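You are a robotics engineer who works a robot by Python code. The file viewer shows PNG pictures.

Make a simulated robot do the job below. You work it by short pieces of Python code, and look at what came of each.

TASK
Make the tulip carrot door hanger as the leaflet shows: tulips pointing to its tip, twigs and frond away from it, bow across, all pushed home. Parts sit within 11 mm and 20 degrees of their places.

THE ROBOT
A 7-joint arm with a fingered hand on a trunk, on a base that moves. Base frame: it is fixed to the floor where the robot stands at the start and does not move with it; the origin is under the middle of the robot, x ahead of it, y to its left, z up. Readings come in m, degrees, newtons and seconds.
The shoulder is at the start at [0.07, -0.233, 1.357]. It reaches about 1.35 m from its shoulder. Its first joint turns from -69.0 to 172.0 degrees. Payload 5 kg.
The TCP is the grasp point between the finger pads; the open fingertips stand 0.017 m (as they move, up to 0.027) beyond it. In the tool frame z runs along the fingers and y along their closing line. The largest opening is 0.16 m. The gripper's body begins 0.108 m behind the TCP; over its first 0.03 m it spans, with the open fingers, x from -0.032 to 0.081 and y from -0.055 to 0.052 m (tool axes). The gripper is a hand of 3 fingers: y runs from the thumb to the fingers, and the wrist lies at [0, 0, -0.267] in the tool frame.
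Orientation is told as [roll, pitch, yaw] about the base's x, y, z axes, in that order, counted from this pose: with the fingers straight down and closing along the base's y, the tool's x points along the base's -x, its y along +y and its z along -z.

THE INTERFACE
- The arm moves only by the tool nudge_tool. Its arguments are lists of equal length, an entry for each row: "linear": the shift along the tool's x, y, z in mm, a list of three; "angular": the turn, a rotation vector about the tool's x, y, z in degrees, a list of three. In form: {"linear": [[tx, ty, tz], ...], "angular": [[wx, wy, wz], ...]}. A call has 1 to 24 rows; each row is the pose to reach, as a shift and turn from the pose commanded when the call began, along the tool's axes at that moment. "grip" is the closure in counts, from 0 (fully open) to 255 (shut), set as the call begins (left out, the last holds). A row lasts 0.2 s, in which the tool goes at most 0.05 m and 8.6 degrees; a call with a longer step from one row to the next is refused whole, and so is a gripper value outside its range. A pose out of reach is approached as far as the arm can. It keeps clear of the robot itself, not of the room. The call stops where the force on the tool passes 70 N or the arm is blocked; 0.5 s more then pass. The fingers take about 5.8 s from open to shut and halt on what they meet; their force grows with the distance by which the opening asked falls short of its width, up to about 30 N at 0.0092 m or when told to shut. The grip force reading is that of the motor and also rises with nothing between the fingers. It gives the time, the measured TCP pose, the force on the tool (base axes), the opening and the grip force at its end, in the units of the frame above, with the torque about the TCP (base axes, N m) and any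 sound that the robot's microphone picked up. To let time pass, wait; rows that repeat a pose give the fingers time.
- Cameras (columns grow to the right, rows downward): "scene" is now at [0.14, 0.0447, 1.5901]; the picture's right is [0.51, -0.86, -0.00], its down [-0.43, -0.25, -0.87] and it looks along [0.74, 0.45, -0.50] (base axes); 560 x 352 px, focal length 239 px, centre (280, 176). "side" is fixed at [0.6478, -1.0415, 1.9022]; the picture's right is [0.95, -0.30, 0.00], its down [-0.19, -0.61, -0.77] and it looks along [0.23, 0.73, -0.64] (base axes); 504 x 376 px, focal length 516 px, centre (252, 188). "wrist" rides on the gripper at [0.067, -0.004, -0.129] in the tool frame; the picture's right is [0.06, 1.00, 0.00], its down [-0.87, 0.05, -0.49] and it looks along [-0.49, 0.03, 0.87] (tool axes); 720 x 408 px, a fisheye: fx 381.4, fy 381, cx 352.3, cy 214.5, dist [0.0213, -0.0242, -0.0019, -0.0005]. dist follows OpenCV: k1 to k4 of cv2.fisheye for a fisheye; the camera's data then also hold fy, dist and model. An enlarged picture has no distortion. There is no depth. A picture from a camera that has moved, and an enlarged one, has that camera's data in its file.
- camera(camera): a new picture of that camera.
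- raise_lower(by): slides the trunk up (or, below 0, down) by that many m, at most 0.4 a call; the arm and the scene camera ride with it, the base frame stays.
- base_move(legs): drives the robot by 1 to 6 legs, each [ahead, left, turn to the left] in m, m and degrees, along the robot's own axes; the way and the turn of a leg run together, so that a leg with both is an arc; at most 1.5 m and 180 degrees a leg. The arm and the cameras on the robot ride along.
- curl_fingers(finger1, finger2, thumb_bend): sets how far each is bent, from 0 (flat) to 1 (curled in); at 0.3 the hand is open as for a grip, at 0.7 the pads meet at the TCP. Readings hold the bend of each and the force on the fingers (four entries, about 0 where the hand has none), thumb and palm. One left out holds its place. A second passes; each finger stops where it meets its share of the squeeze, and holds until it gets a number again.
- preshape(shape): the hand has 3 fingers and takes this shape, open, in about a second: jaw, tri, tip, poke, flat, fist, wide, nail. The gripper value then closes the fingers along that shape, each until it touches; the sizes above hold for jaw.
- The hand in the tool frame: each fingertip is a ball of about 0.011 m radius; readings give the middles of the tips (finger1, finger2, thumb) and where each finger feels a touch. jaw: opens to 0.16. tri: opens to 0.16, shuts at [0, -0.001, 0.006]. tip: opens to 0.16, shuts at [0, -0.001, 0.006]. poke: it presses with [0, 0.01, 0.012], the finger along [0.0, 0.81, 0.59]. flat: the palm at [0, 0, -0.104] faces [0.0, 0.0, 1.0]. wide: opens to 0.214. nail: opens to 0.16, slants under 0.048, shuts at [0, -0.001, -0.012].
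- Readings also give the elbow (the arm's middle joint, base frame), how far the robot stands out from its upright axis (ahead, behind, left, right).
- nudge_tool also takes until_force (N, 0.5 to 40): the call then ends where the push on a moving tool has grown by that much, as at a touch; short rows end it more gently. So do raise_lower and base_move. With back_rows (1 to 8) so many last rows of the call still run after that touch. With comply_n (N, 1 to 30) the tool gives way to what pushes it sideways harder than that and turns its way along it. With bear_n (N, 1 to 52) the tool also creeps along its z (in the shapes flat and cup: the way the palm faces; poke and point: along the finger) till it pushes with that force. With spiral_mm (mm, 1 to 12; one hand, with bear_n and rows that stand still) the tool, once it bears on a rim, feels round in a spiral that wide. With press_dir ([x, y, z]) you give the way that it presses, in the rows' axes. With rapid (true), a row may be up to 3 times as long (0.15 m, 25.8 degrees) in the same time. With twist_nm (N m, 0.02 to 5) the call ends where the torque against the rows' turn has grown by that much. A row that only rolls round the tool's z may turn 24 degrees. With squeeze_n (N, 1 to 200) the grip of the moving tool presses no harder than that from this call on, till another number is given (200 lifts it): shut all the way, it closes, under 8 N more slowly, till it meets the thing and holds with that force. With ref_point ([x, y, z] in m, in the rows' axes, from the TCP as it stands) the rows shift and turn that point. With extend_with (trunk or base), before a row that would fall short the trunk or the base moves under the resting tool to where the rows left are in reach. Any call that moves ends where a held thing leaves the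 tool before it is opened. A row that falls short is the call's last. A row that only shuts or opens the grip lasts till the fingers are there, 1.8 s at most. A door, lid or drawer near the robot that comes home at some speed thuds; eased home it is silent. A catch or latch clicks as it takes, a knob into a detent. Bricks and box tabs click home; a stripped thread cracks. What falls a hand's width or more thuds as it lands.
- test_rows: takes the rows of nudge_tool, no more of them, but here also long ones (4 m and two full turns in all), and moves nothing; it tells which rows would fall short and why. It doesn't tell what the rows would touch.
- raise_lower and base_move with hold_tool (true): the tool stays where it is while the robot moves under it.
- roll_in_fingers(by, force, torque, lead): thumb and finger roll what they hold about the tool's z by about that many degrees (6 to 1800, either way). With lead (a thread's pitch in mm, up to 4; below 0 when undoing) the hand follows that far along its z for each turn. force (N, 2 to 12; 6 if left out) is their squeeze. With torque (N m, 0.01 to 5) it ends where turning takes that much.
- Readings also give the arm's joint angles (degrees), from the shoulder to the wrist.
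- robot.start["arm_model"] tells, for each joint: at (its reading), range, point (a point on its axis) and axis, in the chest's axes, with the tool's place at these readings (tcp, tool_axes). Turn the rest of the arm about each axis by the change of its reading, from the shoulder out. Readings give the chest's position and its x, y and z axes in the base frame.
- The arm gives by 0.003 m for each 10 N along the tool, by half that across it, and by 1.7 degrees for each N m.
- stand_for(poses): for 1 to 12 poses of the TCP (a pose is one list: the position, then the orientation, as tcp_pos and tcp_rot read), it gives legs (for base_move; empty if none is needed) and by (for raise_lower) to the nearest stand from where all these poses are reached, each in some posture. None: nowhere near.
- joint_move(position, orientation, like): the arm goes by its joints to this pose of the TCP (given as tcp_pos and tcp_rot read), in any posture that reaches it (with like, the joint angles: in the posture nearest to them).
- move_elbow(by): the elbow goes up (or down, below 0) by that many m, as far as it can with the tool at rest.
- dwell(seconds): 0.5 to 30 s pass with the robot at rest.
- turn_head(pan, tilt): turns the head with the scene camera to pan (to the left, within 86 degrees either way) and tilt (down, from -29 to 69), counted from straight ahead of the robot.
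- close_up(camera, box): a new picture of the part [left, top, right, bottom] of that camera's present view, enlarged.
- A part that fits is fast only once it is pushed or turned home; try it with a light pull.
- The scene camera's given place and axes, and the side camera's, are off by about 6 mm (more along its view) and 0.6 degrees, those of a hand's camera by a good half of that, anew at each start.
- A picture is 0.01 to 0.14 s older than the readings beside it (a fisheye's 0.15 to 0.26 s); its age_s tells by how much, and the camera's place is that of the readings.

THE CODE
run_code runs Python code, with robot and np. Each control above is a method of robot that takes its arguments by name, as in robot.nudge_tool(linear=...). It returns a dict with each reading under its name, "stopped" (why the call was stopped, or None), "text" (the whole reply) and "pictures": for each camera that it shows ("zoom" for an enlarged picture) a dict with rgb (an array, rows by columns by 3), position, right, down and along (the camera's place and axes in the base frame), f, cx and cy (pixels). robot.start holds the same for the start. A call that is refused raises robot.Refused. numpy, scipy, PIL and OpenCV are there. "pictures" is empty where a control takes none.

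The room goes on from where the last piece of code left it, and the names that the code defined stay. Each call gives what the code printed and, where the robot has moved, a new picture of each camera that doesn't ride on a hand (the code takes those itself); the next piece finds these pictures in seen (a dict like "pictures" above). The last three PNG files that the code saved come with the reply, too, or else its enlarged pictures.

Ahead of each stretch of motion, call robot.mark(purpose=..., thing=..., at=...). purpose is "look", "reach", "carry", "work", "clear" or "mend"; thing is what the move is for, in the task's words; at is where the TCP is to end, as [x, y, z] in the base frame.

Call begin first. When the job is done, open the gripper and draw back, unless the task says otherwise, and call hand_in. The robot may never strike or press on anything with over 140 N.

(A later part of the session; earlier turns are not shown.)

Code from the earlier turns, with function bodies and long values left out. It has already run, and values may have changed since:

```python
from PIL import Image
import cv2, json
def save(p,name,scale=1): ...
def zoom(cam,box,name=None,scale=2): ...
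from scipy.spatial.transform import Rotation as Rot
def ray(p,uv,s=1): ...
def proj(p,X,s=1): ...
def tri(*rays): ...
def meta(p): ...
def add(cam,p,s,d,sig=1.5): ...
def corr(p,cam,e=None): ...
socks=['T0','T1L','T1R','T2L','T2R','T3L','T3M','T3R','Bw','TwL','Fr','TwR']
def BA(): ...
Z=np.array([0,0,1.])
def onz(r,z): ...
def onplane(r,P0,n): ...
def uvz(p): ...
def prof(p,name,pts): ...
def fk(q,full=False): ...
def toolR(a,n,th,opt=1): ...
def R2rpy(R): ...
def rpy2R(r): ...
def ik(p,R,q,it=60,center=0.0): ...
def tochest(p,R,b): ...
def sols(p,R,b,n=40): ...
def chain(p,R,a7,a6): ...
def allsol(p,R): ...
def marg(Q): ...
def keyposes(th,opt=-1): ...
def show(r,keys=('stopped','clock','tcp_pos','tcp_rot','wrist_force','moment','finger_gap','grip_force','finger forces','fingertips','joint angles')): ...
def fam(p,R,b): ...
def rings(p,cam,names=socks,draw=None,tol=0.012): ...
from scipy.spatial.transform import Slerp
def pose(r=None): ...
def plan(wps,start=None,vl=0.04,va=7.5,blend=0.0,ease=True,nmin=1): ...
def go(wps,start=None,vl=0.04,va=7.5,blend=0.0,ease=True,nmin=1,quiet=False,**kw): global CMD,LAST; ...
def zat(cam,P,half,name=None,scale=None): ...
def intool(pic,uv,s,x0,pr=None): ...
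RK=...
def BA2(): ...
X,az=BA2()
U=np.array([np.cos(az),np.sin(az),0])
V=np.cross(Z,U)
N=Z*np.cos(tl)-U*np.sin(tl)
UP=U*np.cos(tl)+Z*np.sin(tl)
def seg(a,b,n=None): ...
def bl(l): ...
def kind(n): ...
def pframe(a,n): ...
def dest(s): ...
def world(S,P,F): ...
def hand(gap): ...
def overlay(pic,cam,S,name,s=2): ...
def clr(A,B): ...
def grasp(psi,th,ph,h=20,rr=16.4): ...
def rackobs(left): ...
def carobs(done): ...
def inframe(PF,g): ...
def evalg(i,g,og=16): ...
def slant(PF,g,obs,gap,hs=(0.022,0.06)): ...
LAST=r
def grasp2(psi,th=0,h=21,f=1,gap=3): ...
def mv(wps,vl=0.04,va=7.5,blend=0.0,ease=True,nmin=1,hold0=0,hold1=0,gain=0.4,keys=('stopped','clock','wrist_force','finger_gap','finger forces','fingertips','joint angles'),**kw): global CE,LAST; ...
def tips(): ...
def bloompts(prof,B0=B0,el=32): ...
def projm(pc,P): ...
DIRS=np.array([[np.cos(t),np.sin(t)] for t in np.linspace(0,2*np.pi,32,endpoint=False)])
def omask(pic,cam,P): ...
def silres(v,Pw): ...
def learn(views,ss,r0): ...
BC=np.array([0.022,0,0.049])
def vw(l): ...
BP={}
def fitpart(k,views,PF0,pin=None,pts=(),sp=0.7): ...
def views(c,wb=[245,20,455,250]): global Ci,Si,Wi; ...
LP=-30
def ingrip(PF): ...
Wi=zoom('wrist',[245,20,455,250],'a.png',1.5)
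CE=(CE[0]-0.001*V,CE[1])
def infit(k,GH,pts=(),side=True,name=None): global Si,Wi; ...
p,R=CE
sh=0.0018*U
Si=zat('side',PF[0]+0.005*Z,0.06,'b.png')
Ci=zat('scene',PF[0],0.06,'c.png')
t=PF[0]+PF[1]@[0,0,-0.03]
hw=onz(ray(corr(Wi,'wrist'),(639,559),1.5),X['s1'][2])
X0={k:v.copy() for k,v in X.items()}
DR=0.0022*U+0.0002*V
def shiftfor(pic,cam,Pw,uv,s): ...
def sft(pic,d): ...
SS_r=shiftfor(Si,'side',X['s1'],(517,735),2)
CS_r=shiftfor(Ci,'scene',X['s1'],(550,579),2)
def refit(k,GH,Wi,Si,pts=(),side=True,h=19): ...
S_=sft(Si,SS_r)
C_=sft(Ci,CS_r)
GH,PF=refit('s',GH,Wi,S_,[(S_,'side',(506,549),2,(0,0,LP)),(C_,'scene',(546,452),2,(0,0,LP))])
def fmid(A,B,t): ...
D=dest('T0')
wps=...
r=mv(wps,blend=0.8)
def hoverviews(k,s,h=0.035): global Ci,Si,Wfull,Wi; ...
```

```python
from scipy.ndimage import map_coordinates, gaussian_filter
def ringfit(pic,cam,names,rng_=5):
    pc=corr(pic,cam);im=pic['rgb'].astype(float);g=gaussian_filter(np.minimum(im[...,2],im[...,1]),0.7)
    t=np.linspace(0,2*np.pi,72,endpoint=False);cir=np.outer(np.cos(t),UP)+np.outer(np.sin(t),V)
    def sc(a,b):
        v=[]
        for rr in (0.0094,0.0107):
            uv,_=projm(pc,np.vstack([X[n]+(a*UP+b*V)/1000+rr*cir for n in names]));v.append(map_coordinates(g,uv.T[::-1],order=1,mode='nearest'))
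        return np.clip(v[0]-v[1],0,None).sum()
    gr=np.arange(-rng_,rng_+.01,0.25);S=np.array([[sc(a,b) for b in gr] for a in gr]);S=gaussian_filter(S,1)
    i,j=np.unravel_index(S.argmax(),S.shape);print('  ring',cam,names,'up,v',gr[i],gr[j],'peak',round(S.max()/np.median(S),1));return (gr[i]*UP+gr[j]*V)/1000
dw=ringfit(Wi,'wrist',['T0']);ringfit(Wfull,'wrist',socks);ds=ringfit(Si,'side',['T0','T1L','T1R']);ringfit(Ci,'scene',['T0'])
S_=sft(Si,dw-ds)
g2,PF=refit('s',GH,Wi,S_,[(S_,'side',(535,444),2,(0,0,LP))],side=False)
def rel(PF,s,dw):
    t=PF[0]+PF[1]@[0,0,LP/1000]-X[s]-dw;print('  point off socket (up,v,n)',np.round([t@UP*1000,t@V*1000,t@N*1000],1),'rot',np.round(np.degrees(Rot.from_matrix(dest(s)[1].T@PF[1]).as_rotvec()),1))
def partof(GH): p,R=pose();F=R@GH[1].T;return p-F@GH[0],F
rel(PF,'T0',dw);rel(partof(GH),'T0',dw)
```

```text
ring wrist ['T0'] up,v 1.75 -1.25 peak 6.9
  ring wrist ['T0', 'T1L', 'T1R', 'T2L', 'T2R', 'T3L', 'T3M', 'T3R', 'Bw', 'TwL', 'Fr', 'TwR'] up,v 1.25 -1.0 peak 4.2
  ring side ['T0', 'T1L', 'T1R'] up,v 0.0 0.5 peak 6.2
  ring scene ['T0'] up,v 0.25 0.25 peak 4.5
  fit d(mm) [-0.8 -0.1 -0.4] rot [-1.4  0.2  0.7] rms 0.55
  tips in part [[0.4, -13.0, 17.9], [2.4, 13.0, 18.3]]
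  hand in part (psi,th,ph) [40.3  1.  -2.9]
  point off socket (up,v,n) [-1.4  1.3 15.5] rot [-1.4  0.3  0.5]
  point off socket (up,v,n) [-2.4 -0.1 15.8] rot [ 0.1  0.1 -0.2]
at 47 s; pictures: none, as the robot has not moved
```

```python
GH=g2;DW=dw*0.9
def at(s,h,off=None): D=dest(s);return inframe((D[0]+(DW if off is None else off)+h*N,D[1]),GH)
def fl(): f=np.array(LAST.get('mean force',LAST['wrist_force']));w=np.array(LAST['wrist_force']);print('  force up,v,n',np.round([w@UP,w@V,w@N],1),'mean',np.round([f@UP,f@V,f@N],1),'moment',LAST['moment'])
robot.mark(purpose='work',thing='small tulip',at=at('T0',0)[0].tolist())
r=mv([at('T0',0.047),at('T0',0.0)],vl=0.005,until_force=6);fl();rel(partof(GH),'T0',DW)
hoverviews('s','T0',0.02)
```

```text
stopped=stopped in row 12: the force on the tool changed by as much as was asked; the commanded pose now lies on the row's line, as far along as the tool got; clock=49.5; wrist_force=[1.4, 2.9, 2.7]; finger_gap=0.0006; finger forces=[23.7, 0.1, 0.1, 0.0, 28.4, 0.1]; fingertips=[[0.015, 0.0129, 0.0056], [-0.0153, 0.0, 0.0024], [-0.0003, -0.0082, 0.0039]]; joint angles=[84.0, 13.6, -110.0, 103.6, -68.7, -32.4, 132.9]
  rows 12 err mm(uvz) [-2.2 -0.5  5.4] deg [-0.4 -0.   0. ]
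  > touch: [[0.0118, 0.0072, 0.0066], -, [0.0013, -0.0036, 0.004]]
  > stopped in row 12: the force on the tool changed by as much as was asked; the commanded pose now lies on the row's line, as far along as the tool got
  force up,v,n [3.3 2.  1.7] mean [3.3 2.  1.7] moment [0.04, 0.01, -0.01]
  point off socket (up,v,n) [  0.   -0.3 -34.1] rot [-0.3  0.2 -0. ]
at 50 s; pictures: scene, side, a.png, b.png, c.png
```

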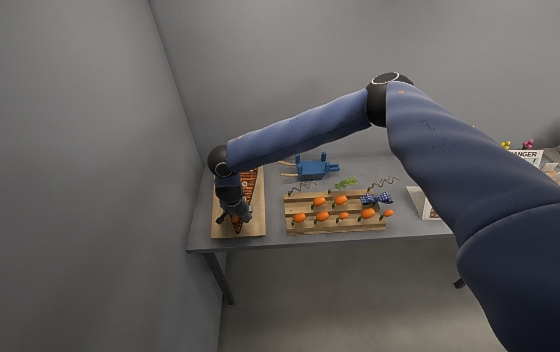

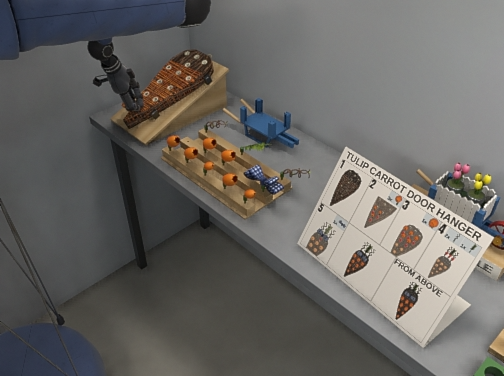

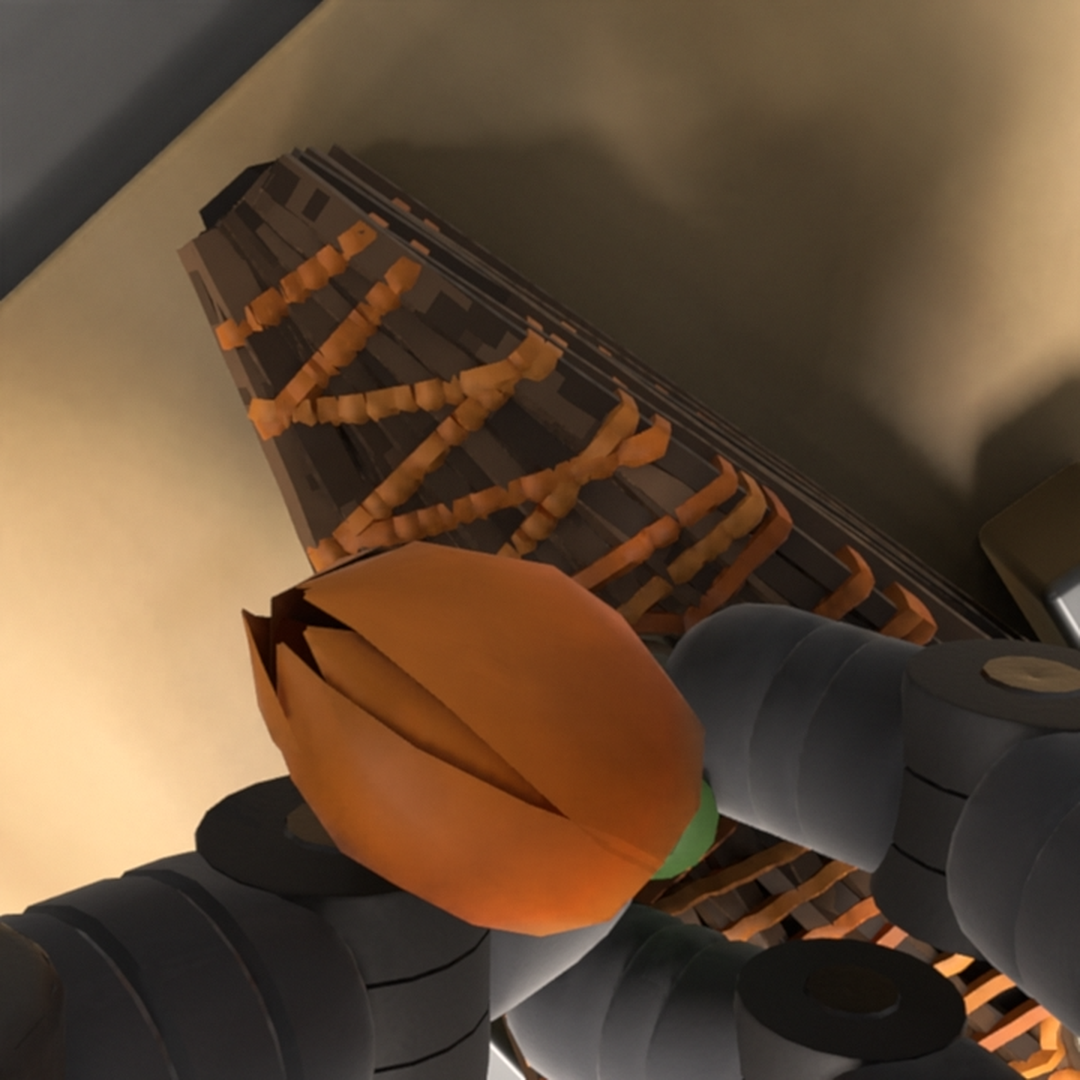

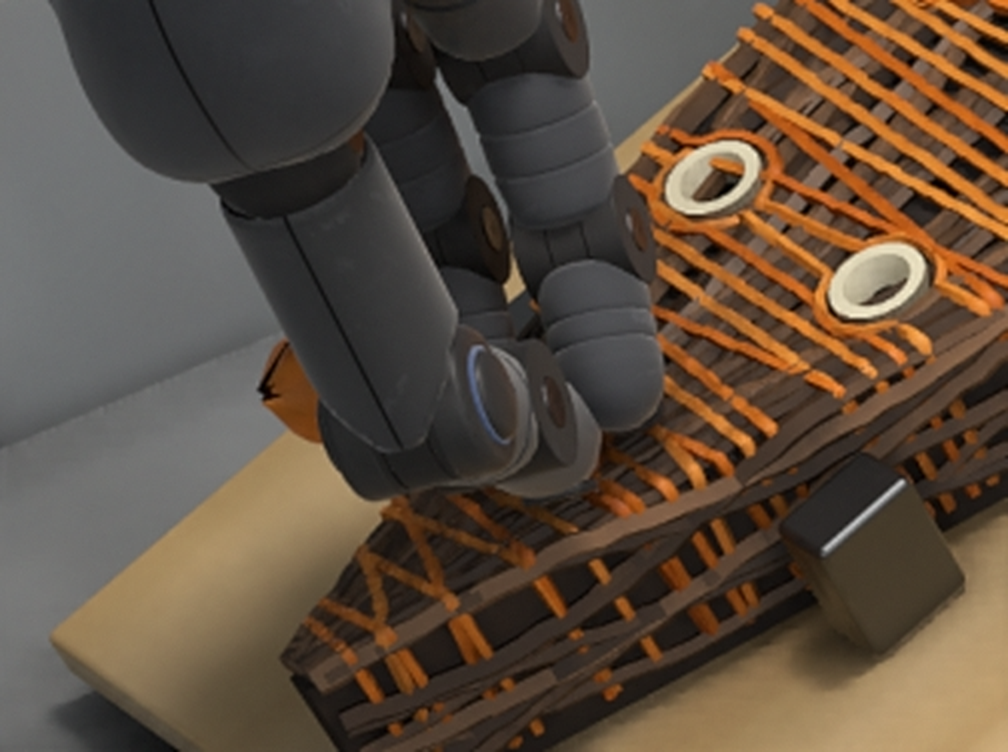

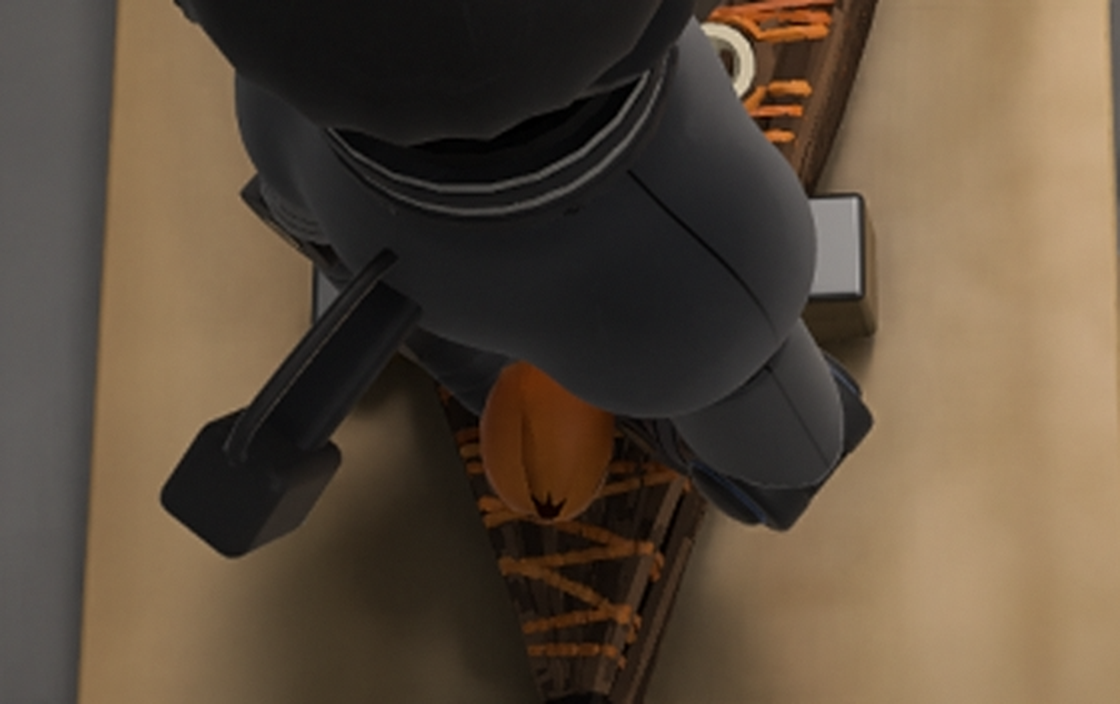

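```python
DW=DW+0.001*UP+0.0008*V
r=mv([at('T0',0.0055),at('T0',-0.008)],vl=0.002,until_force=15);fl();rel(partof(GH),'T0',DW)
hoverviews('s','T0',0.02)
```

```text
stopped=stopped in row 6: the force on the tool changed by as much as was asked; the commanded pose now lies on the row's line, as far along as the tool got; clock=51.2; wrist_force=[-2.4, -0.5, 3.2]; finger_gap=0.0004; finger forces=[22.0, 0.1, 0.1, 0.0, 31.5, 0.0]; fingertips=[[0.015, 0.0129, 0.0056], [-0.0153, 0.0, 0.0024], [-0.0001, -0.0103, 0.0037]]; joint angles=[84.0, 13.3, -109.7, 103.0, -69.2, -31.7, 132.8]
  rows 9 err mm(uvz) [-4.8  0.1 12.4] deg [ 0.2 -0.2 -0.1]
  > touch: [[0.0117, 0.0072, 0.0061], -, [0.0008, -0.0039, 0.0055]]
  > stopped in row 6: the force on the tool changed by as much as was asked; the commanded pose now lies on the row's line, as far along as the tool got
  force up,v,n [-1.1  0.6  3.8] mean [-1.1  0.6  3.8] moment [-0.03, -0.01, -0.05]
  point off socket (up,v,n) [ -0.3  -0.2 -34.8] rot [ 0.3 -0.   0. ]
at 51 s; pictures: scene, side, a.png, b.png, c.png
```

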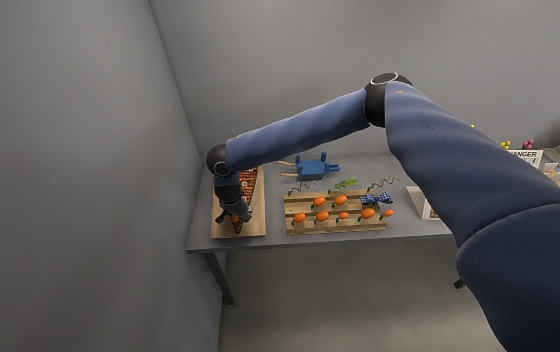

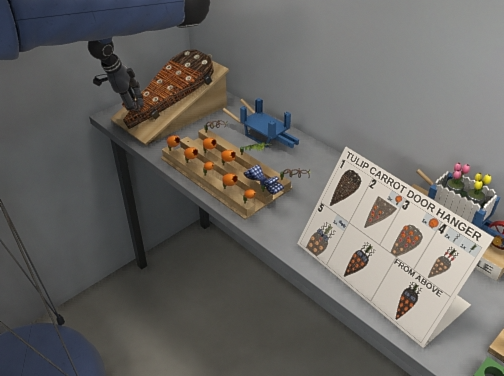

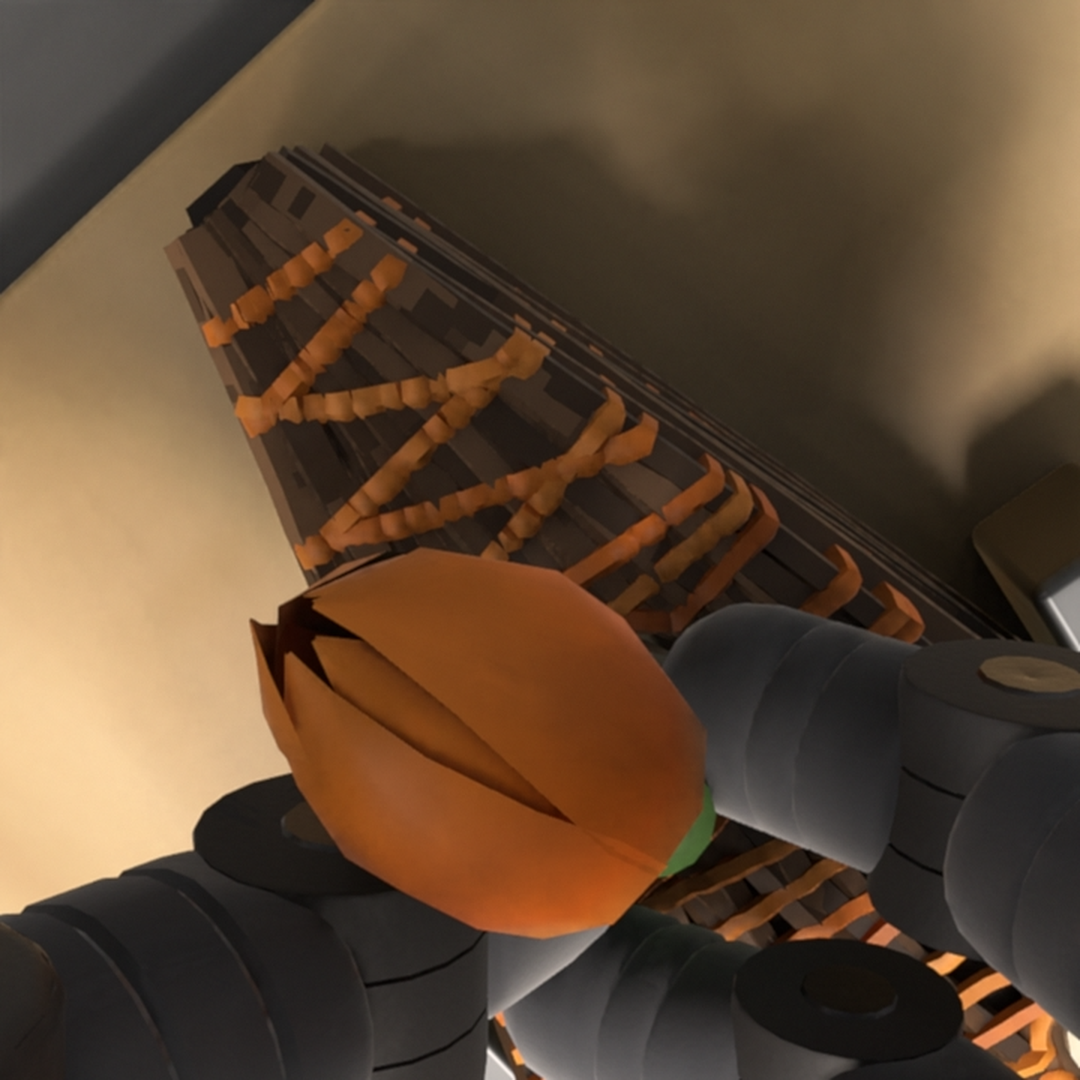

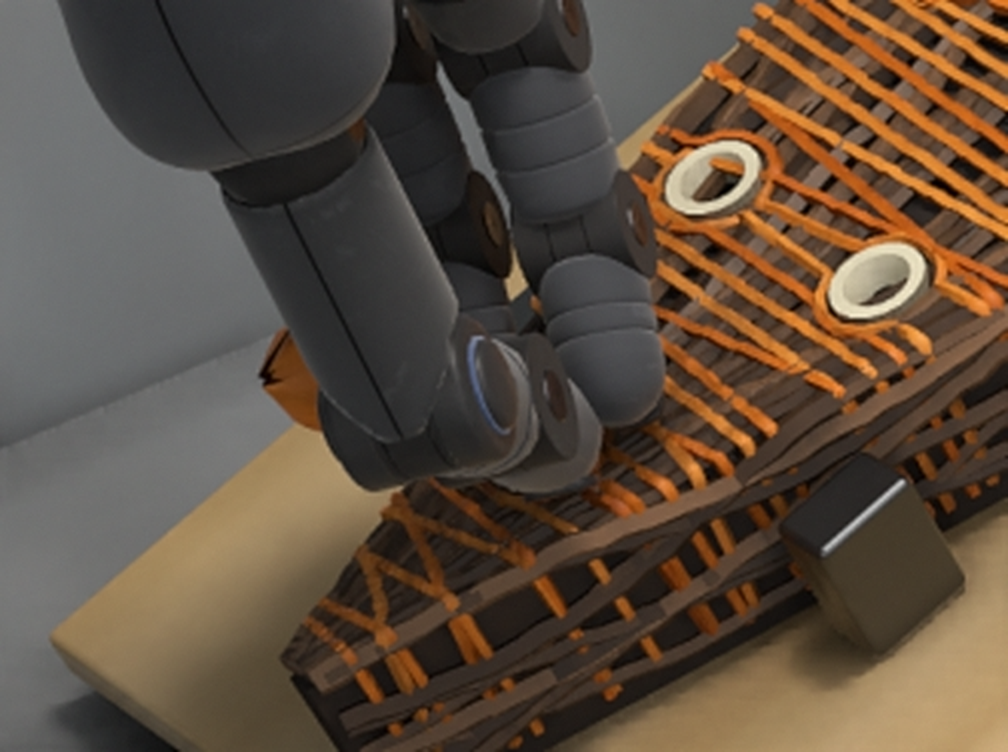

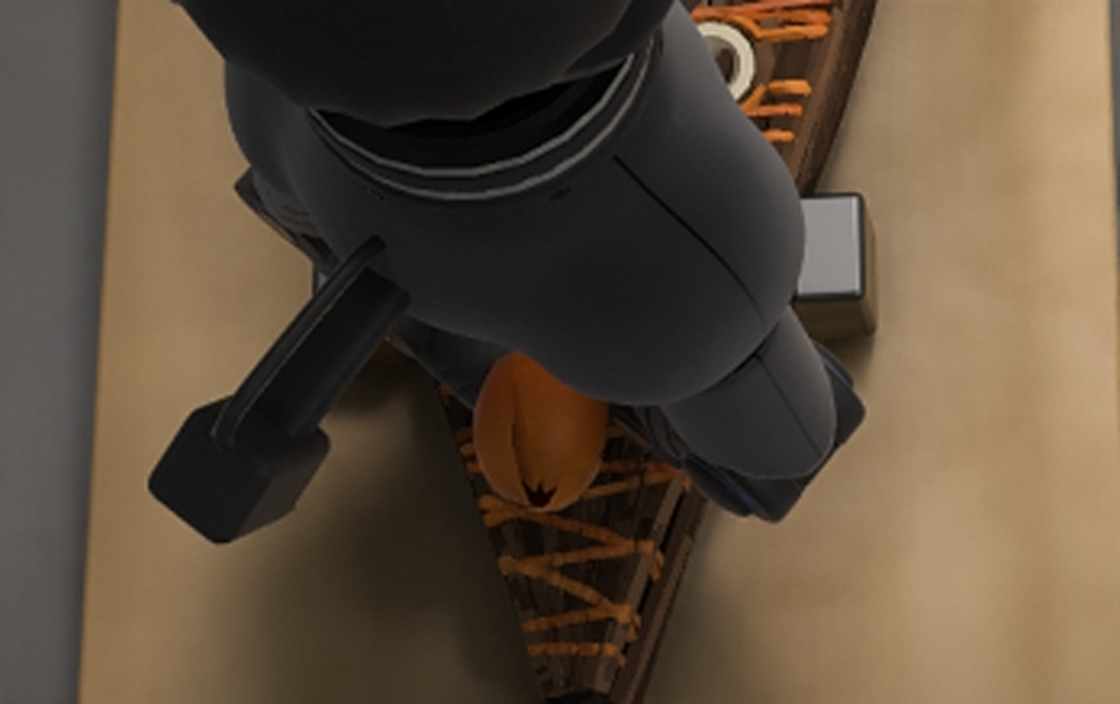

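```python
p,R=CE
r=mv([(p+0.004*N-0.0003*UP,R)],vl=0.001,until_force=8);fl();rel(partof(GH),'T0',DW)
Wi=zoom('wrist',[215,10,455,250],'a.png',1.5)
```

```text
stopped=None; clock=52.5; wrist_force=[0.5, -0.3, 0.0]; finger_gap=0.0004; finger forces=[22.7, 0.1, 0.0, 0.0, 28.4, 0.0]; fingertips=[[0.015, 0.0129, 0.0056], [-0.0153, 0.0, 0.0024], [-0.0001, -0.0103, 0.0037]]; joint angles=[84.1, 13.3, -109.6, 103.3, -69.4, -31.9, 133.0]
  rows 6 err mm(uvz) [ 0.   1.5 -2.1] deg [-0.2  0.1  0. ]
  > touch: [[0.0127, 0.008, 0.0058], -, [0.0015, -0.0029, 0.003]]
  force up,v,n [ 0.3 -0.5 -0.1] mean [ 0.3 -0.5 -0.1] moment [-0.01, -0.03, -0.01]
  point off socket (up,v,n) [ -1.2   1.5 -32.7] rot [0.1 0.1 0. ]
at 53 s; pictures: scene, side, a.png
```

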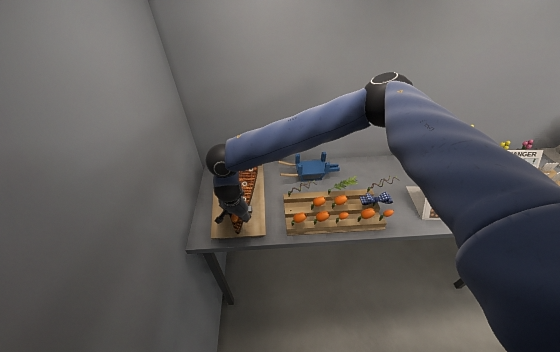

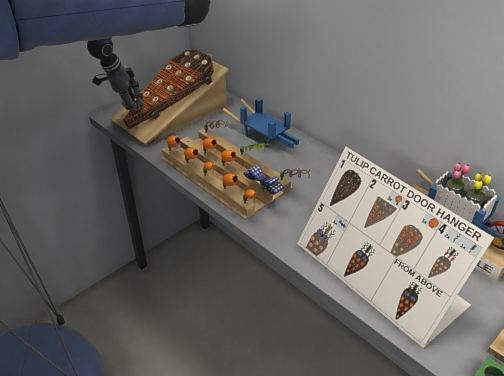

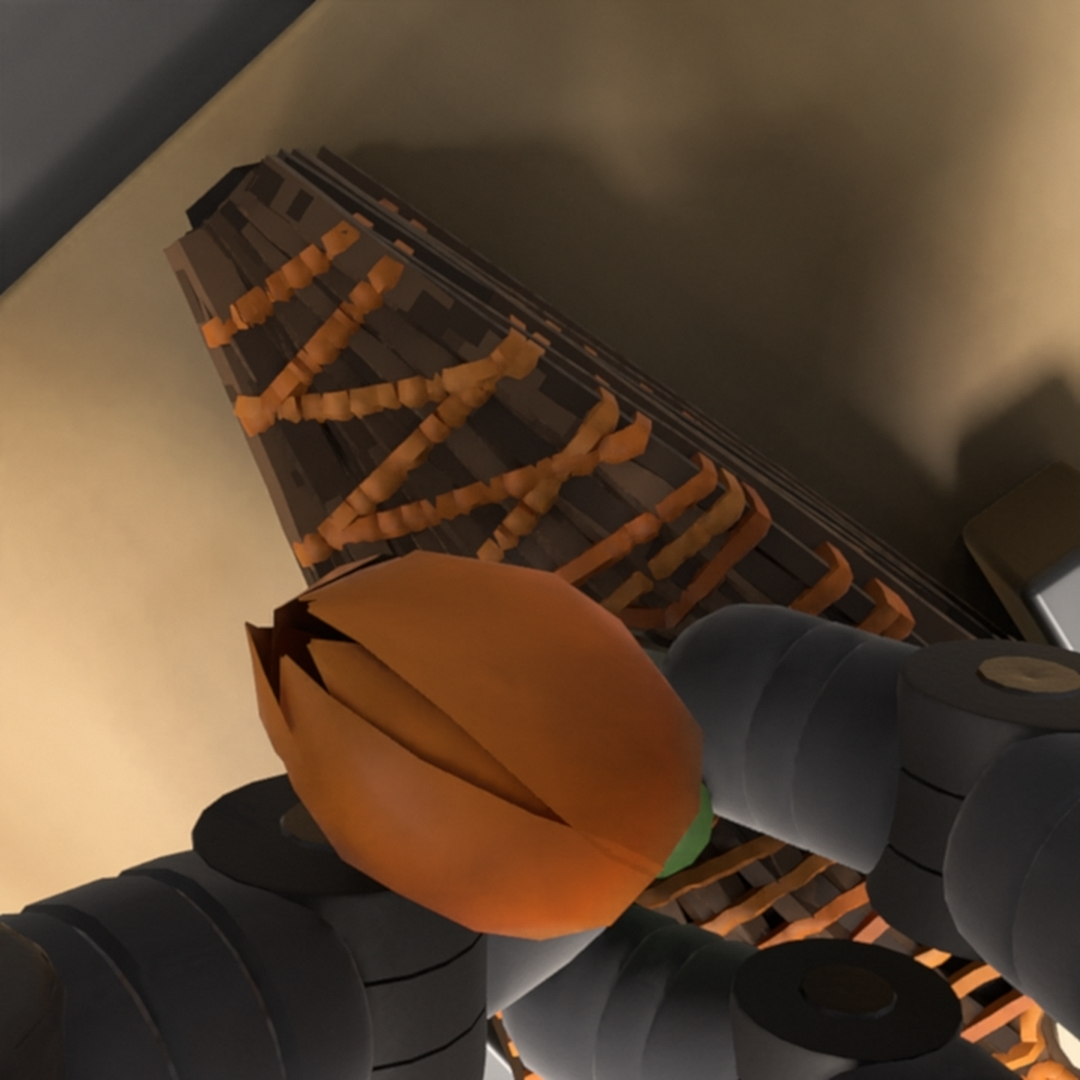

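```python
def bear(F,n=8,d=None):
    global LAST,CE
    LAST=robot.nudge_tool(linear=[[0,0,0]]*n,angular=[[0,0,0]]*n,bear_n=F,press_dir=(CE[1].T@(-N if d is None else d)).tolist())
    show(LAST,('stopped','clock','finger forces','fingertips'))
    for l in LAST['text'].split('\n'):
        if not l.startswith(('clock','tcp_','wrist_f','moment','finger','grip_f','shape','bend','joint','elbow','trunk','robot x','stands','chest','head')): print('  >',l)
    f=np.array(LAST['wrist_force']);p,R=pose()
    CE=(CE[0]+N*((p-CE[0])@N-0.0003*(f@N)),CE[1]);fl()
bear(18);rel(partof(GH),'T0',DW)
hoverviews('s','T0',0.02)
```

```text
stopped=None; clock=54.4; finger forces=[31.2, 0.0, 0.0, 0.0, 43.2, 0.0]; fingertips=[[0.0151, 0.0141, 0.0055], [-0.0153, 0.0, 0.0024], [0.0, -0.0088, 0.0033]]
  > mean force: [-4.5, -6.02, 14.06]
  > touch: [[0.0114, 0.0087, 0.0083], -, [-0.001, -0.0043, 0.0075]]
  force up,v,n [-2.8 -2.9 18.3] mean [-1.5 -3.4 15.5] moment [-0.09, 0.06, -0.05]
  point off socket (up,v,n) [ -1.5   1.2 -35.7] rot [ 0.3 -0.   0.1]
at 54 s; pictures: scene, side, a.png, b.png, c.png
```

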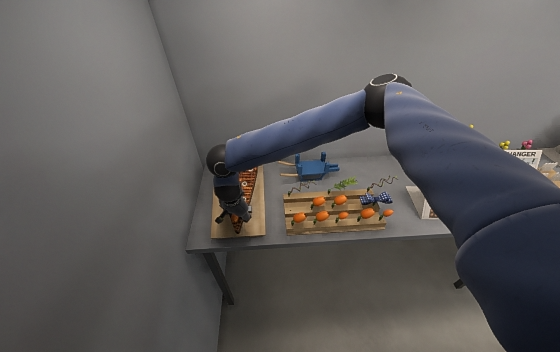

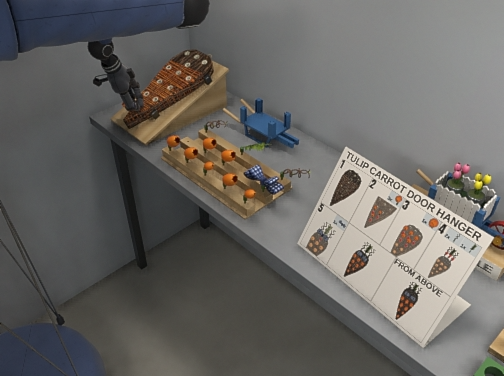

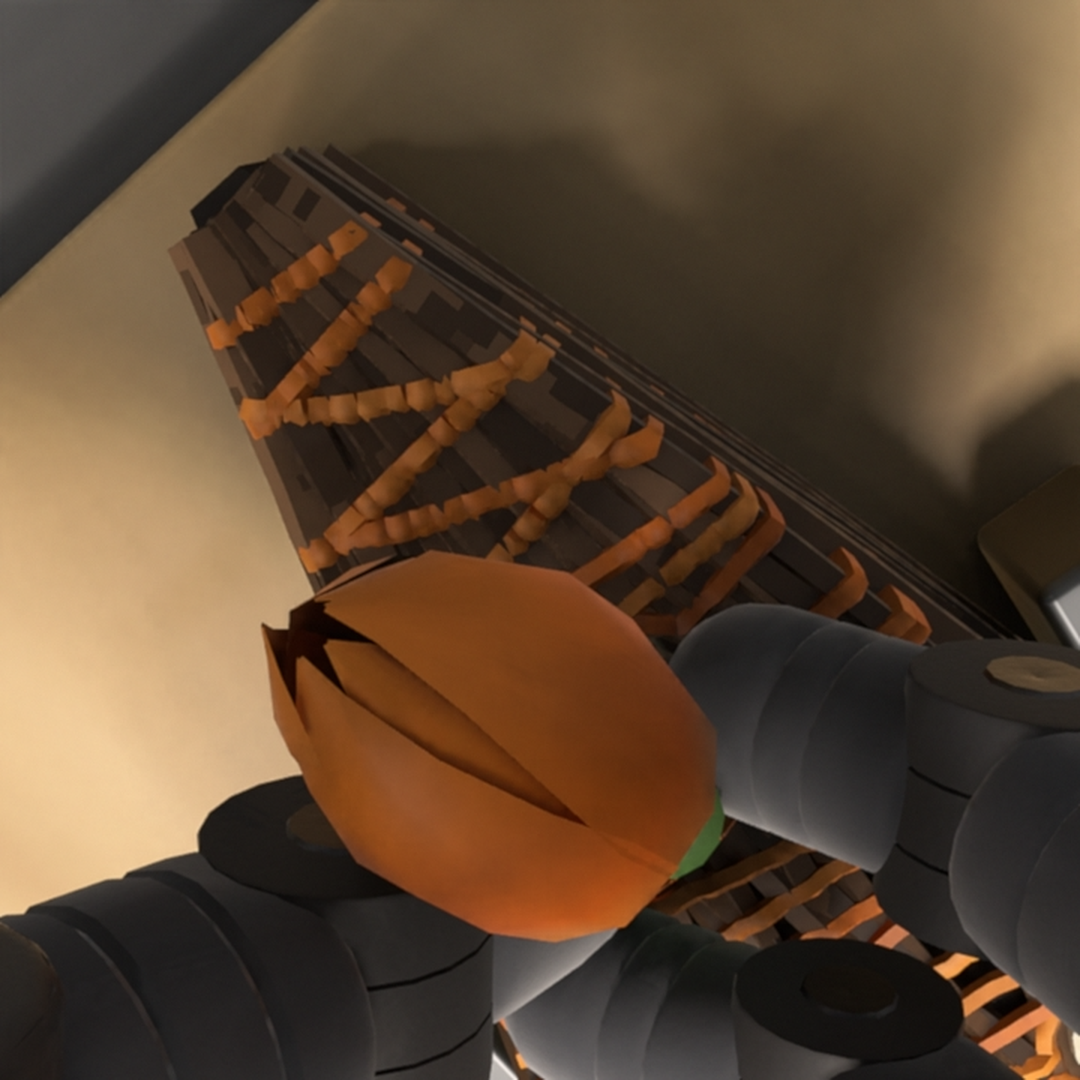

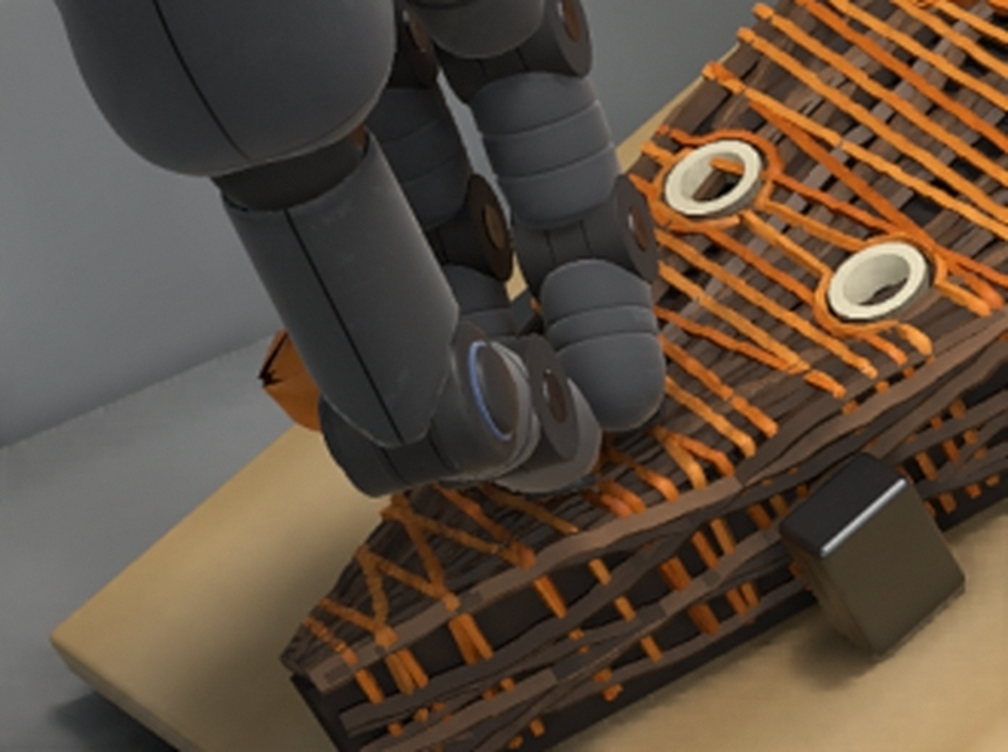

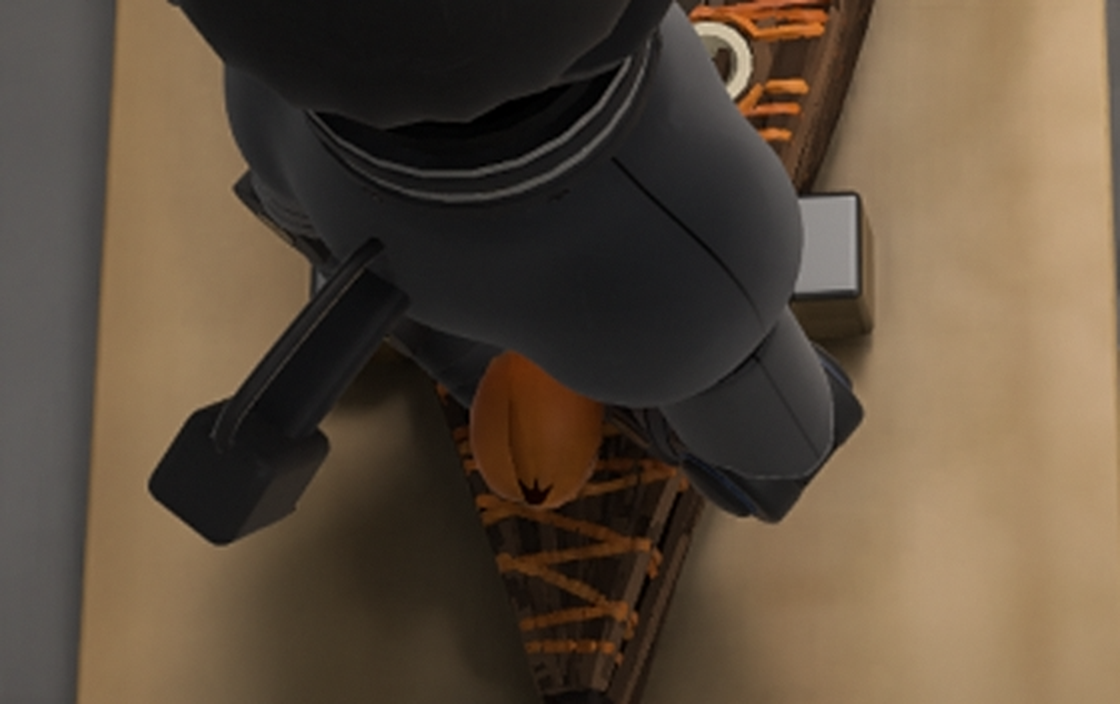

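```python
def about(PR,c,ax,deg):
    Rr=Rot.from_rotvec(ax*np.radians(deg)).as_matrix();return c+Rr@(PR[0]-c),Rr@PR[1]
DW=DW-0.0007*UP
robot.mark(purpose='mend',thing='small tulip',at=at('T0',0.012)[0].tolist())
r=mv([at('T0',0.0055)],nmin=2);fl()
T=about(at('T0',0.0125),X['T0']+DW,N,15)
r=mv([T],hold0=3,nmin=3,grip=233)
hoverviews('s','T0',0.02)
```

```text
stopped=None; clock=55.1; wrist_force=[-2.3, -0.5, 2.3]; finger_gap=0.0009; finger forces=[24.8, 0.1, 0.0, 0.0, 29.9, 0.0]; fingertips=[[0.0148, 0.0144, 0.0069], [-0.0153, 0.0, 0.0024], [0.0, -0.0088, 0.0033]]; joint angles=[83.7, 13.5, -109.5, 103.1, -69.2, -32.0, 132.5]
  rows 2 err mm(uvz) [ 0.1  1.6 -0.9] deg [ 0.1  0.  -0.1]
  > touch: [[0.0116, 0.0078, 0.0071], -, [0.0003, -0.0022, 0.0039]]
  force up,v,n [-1.4  0.6  2.9] mean [-1.4  0.6  2.9] moment [0.04, 0.05, 0.01]
stopped=None; clock=57.6; wrist_force=[-0.3, 1.4, 0.1]; finger_gap=0.0153; finger forces=[0.0, 0.0, 0.0, 0.0, 0.0, 0.1]; fingertips=[[0.0153, 0.017, 0.0063], [-0.0142, 0.0173, 0.0056], [-0.0004, -0.0203, 0.0044]]; joint angles=[85.7, 13.1, -111.0, 103.6, -68.1, -30.1, 118.5]
  rows 6 err mm(uvz) [0.7 0.2 1.1] deg [ 0.1 -0.4  0.1]
at 58 s; pictures: scene, side, a.png, b.png, c.png
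```

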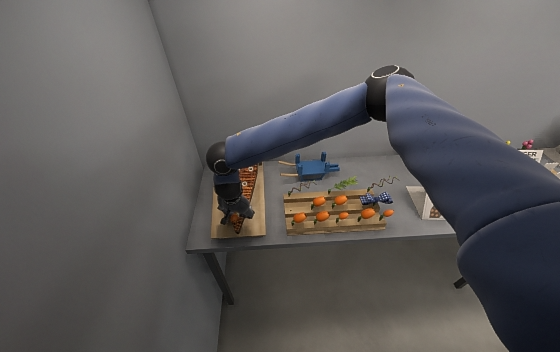

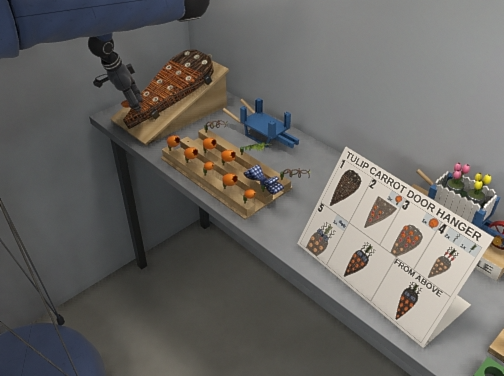

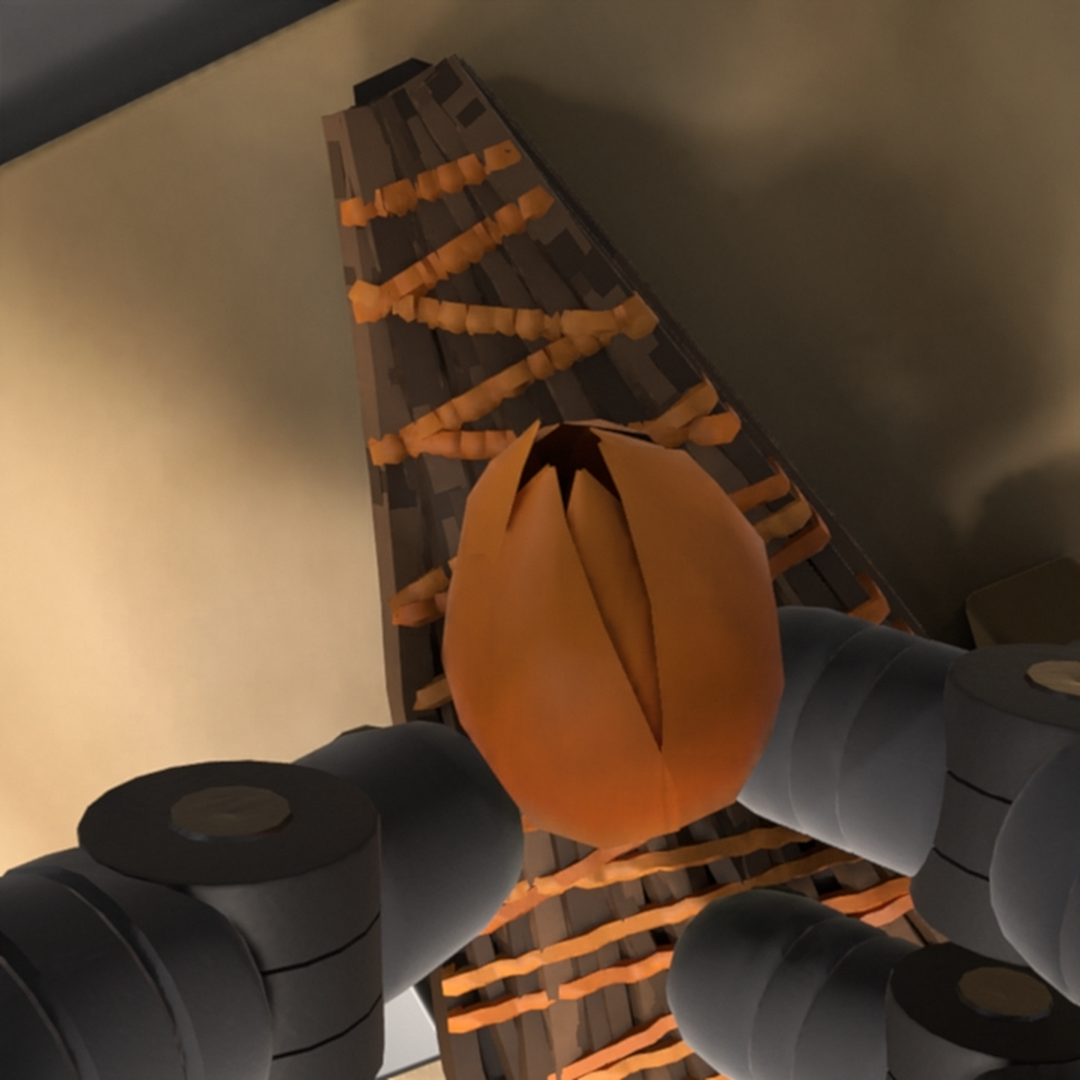

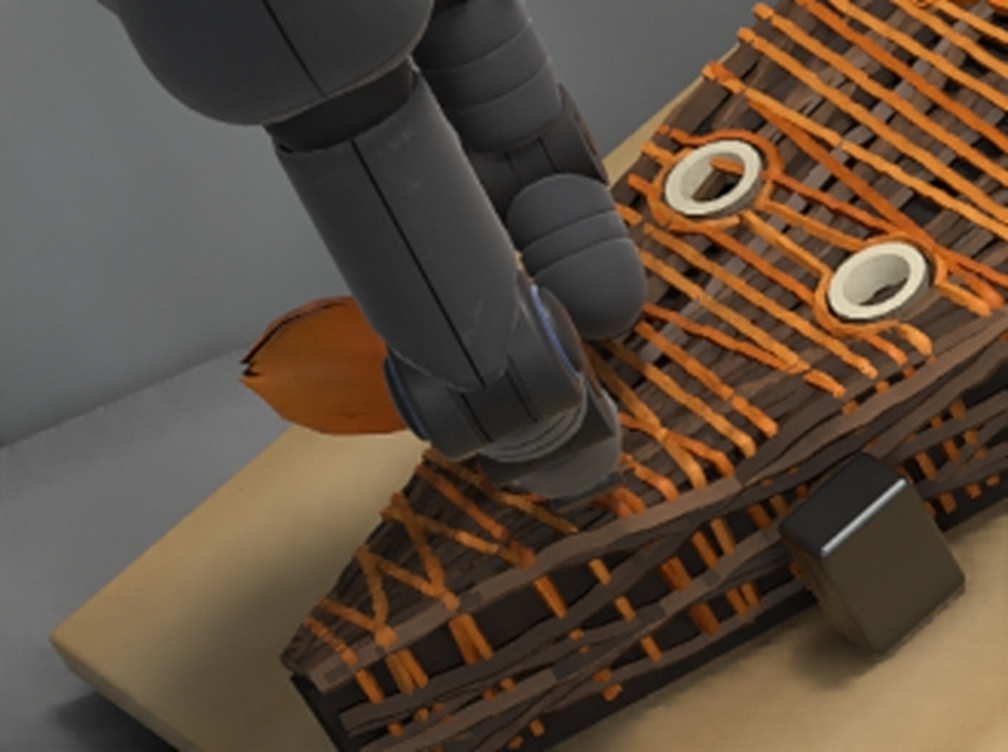

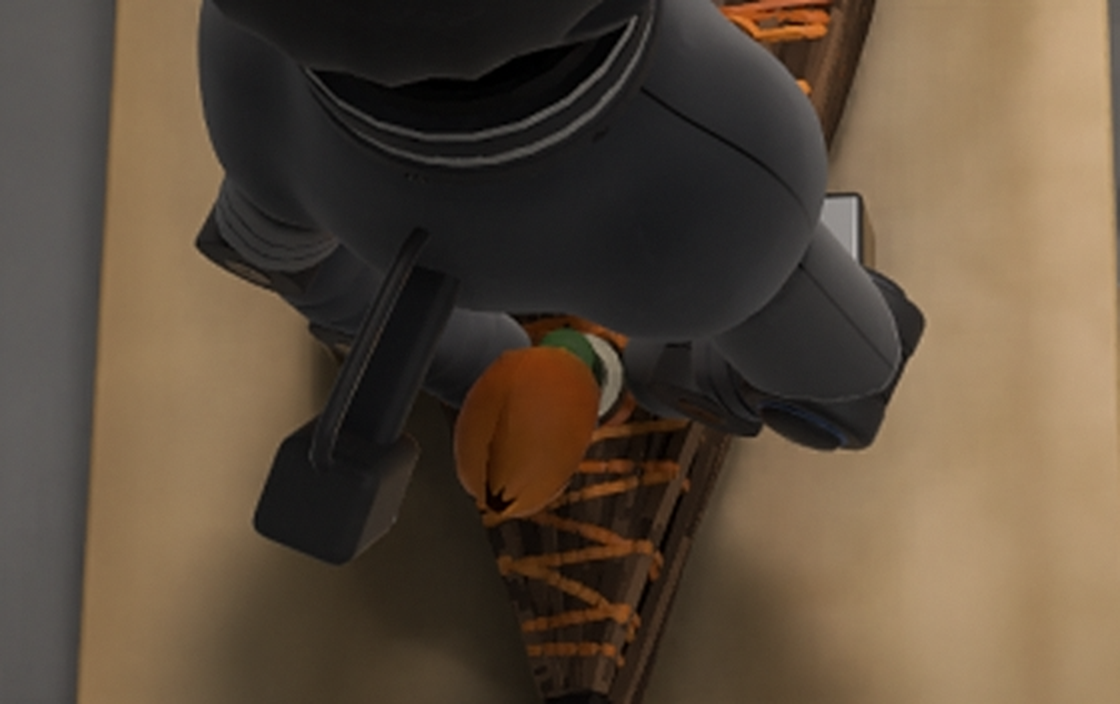

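```python
D=dest('T0');PF0=(D[0]+DW+0.003*N,D[1]@Rot.from_euler('z',-17,degrees=True).as_matrix());c=PF0[0]+PF0[1]@BC
SS_c=dw-ds;S_=sft(Si,SS_c)
STIP=(38.6,0.6,59.6)
PF=fitpart('s',[omask(Wi,'wrist',c)],PF0,pin=(np.zeros(3),D[0]+DW,np.array([.7,.7,10])),pts=[(S_,'side',(245,367),2,STIP)]);rel(PF,'T0',DW)
p,R=pose();print(np.round([(p+R@q-PF[0])@PF[1]*1000 for q in np.array(LAST['fingertips'])[[0,2]]],1).tolist())
```

```text
fit d(mm) [12.5  3.6 28.8] rot [-3.1 14.   5.6] rms 4.66
  point off socket (up,v,n) [-0.4 -0.1 -6.6] rot [ -1.   14.3 -11.4]
[[-2.5, -17.3, -3.4], [-8.8, 22.7, -3.3]]
at 58 s; pictures: none, as the robot has not moved
```

```python
def omask(pic,cam,P):
    global MK
    pc=corr(pic,cam);h=cv2.cvtColor(pic['rgb'].astype(np.uint8),cv2.COLOR_RGB2HSV)
    m=((h[...,0]<=15)&(h[...,1]>150)&(h[...,2]>50)|(h[...,0]<=24)&(h[...,1]>195)&(h[...,2]>20)).astype(np.uint8)
    sc=0.001*pc['f']/((P-pc['position'])@pc['along'])
    el=lambda d:cv2.getStructuringElement(cv2.MORPH_ELLIPSE,(max(3,int(d*sc)|1),)*2)
    m=cv2.morphologyEx(m,cv2.MORPH_CLOSE,el(0.6));m=cv2.morphologyEx(m,cv2.MORPH_OPEN,el(7))
    n,lab=cv2.connectedComponents(m);c=proj(pc,P);ys,xs=np.nonzero(m);j=np.argmin((xs-c[0])**2+(ys-c[1])**2)
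    MK=lab==lab[ys[j],xs[j]];ys,xs=np.nonzero(MK)
    return pc,(np.column_stack([xs,ys])@DIRS.T).max(0)+0.4
PF=fitpart('s',[omask(Wi,'wrist',c)],PF0,pin=(np.zeros(3),D[0]+DW,np.array([.7,.7,10])),pts=[(S_,'side',(245,367),2,STIP)]);rel(PF,'T0',DW)
p,R=pose();print(np.round([(p+R@q-PF[0])@PF[1]*1000 for q in np.array(LAST['fingertips'])[[0,2]]],1).tolist())
im=Wi['rgb'].astype(np.uint8).copy();cv2.drawContours(im,cv2.findContours(MK.astype(np.uint8),cv2.RETR_LIST,cv2.CHAIN_APPROX_NONE)[0],-1,(0,255,255),1);Image.fromarray(im).save('a.png')
```

```text
fit d(mm) [0.6 1.8 1.6] rot [-4.1  1.1  0.4] rms 0.59
  point off socket (up,v,n) [  0.9   1.6 -35.3] rot [ -3.9   1.7 -16.6]
[[5.2, -17.7, 24.8], [-4.6, 21.5, 27.3]]
at 58 s; pictures: a.png
```

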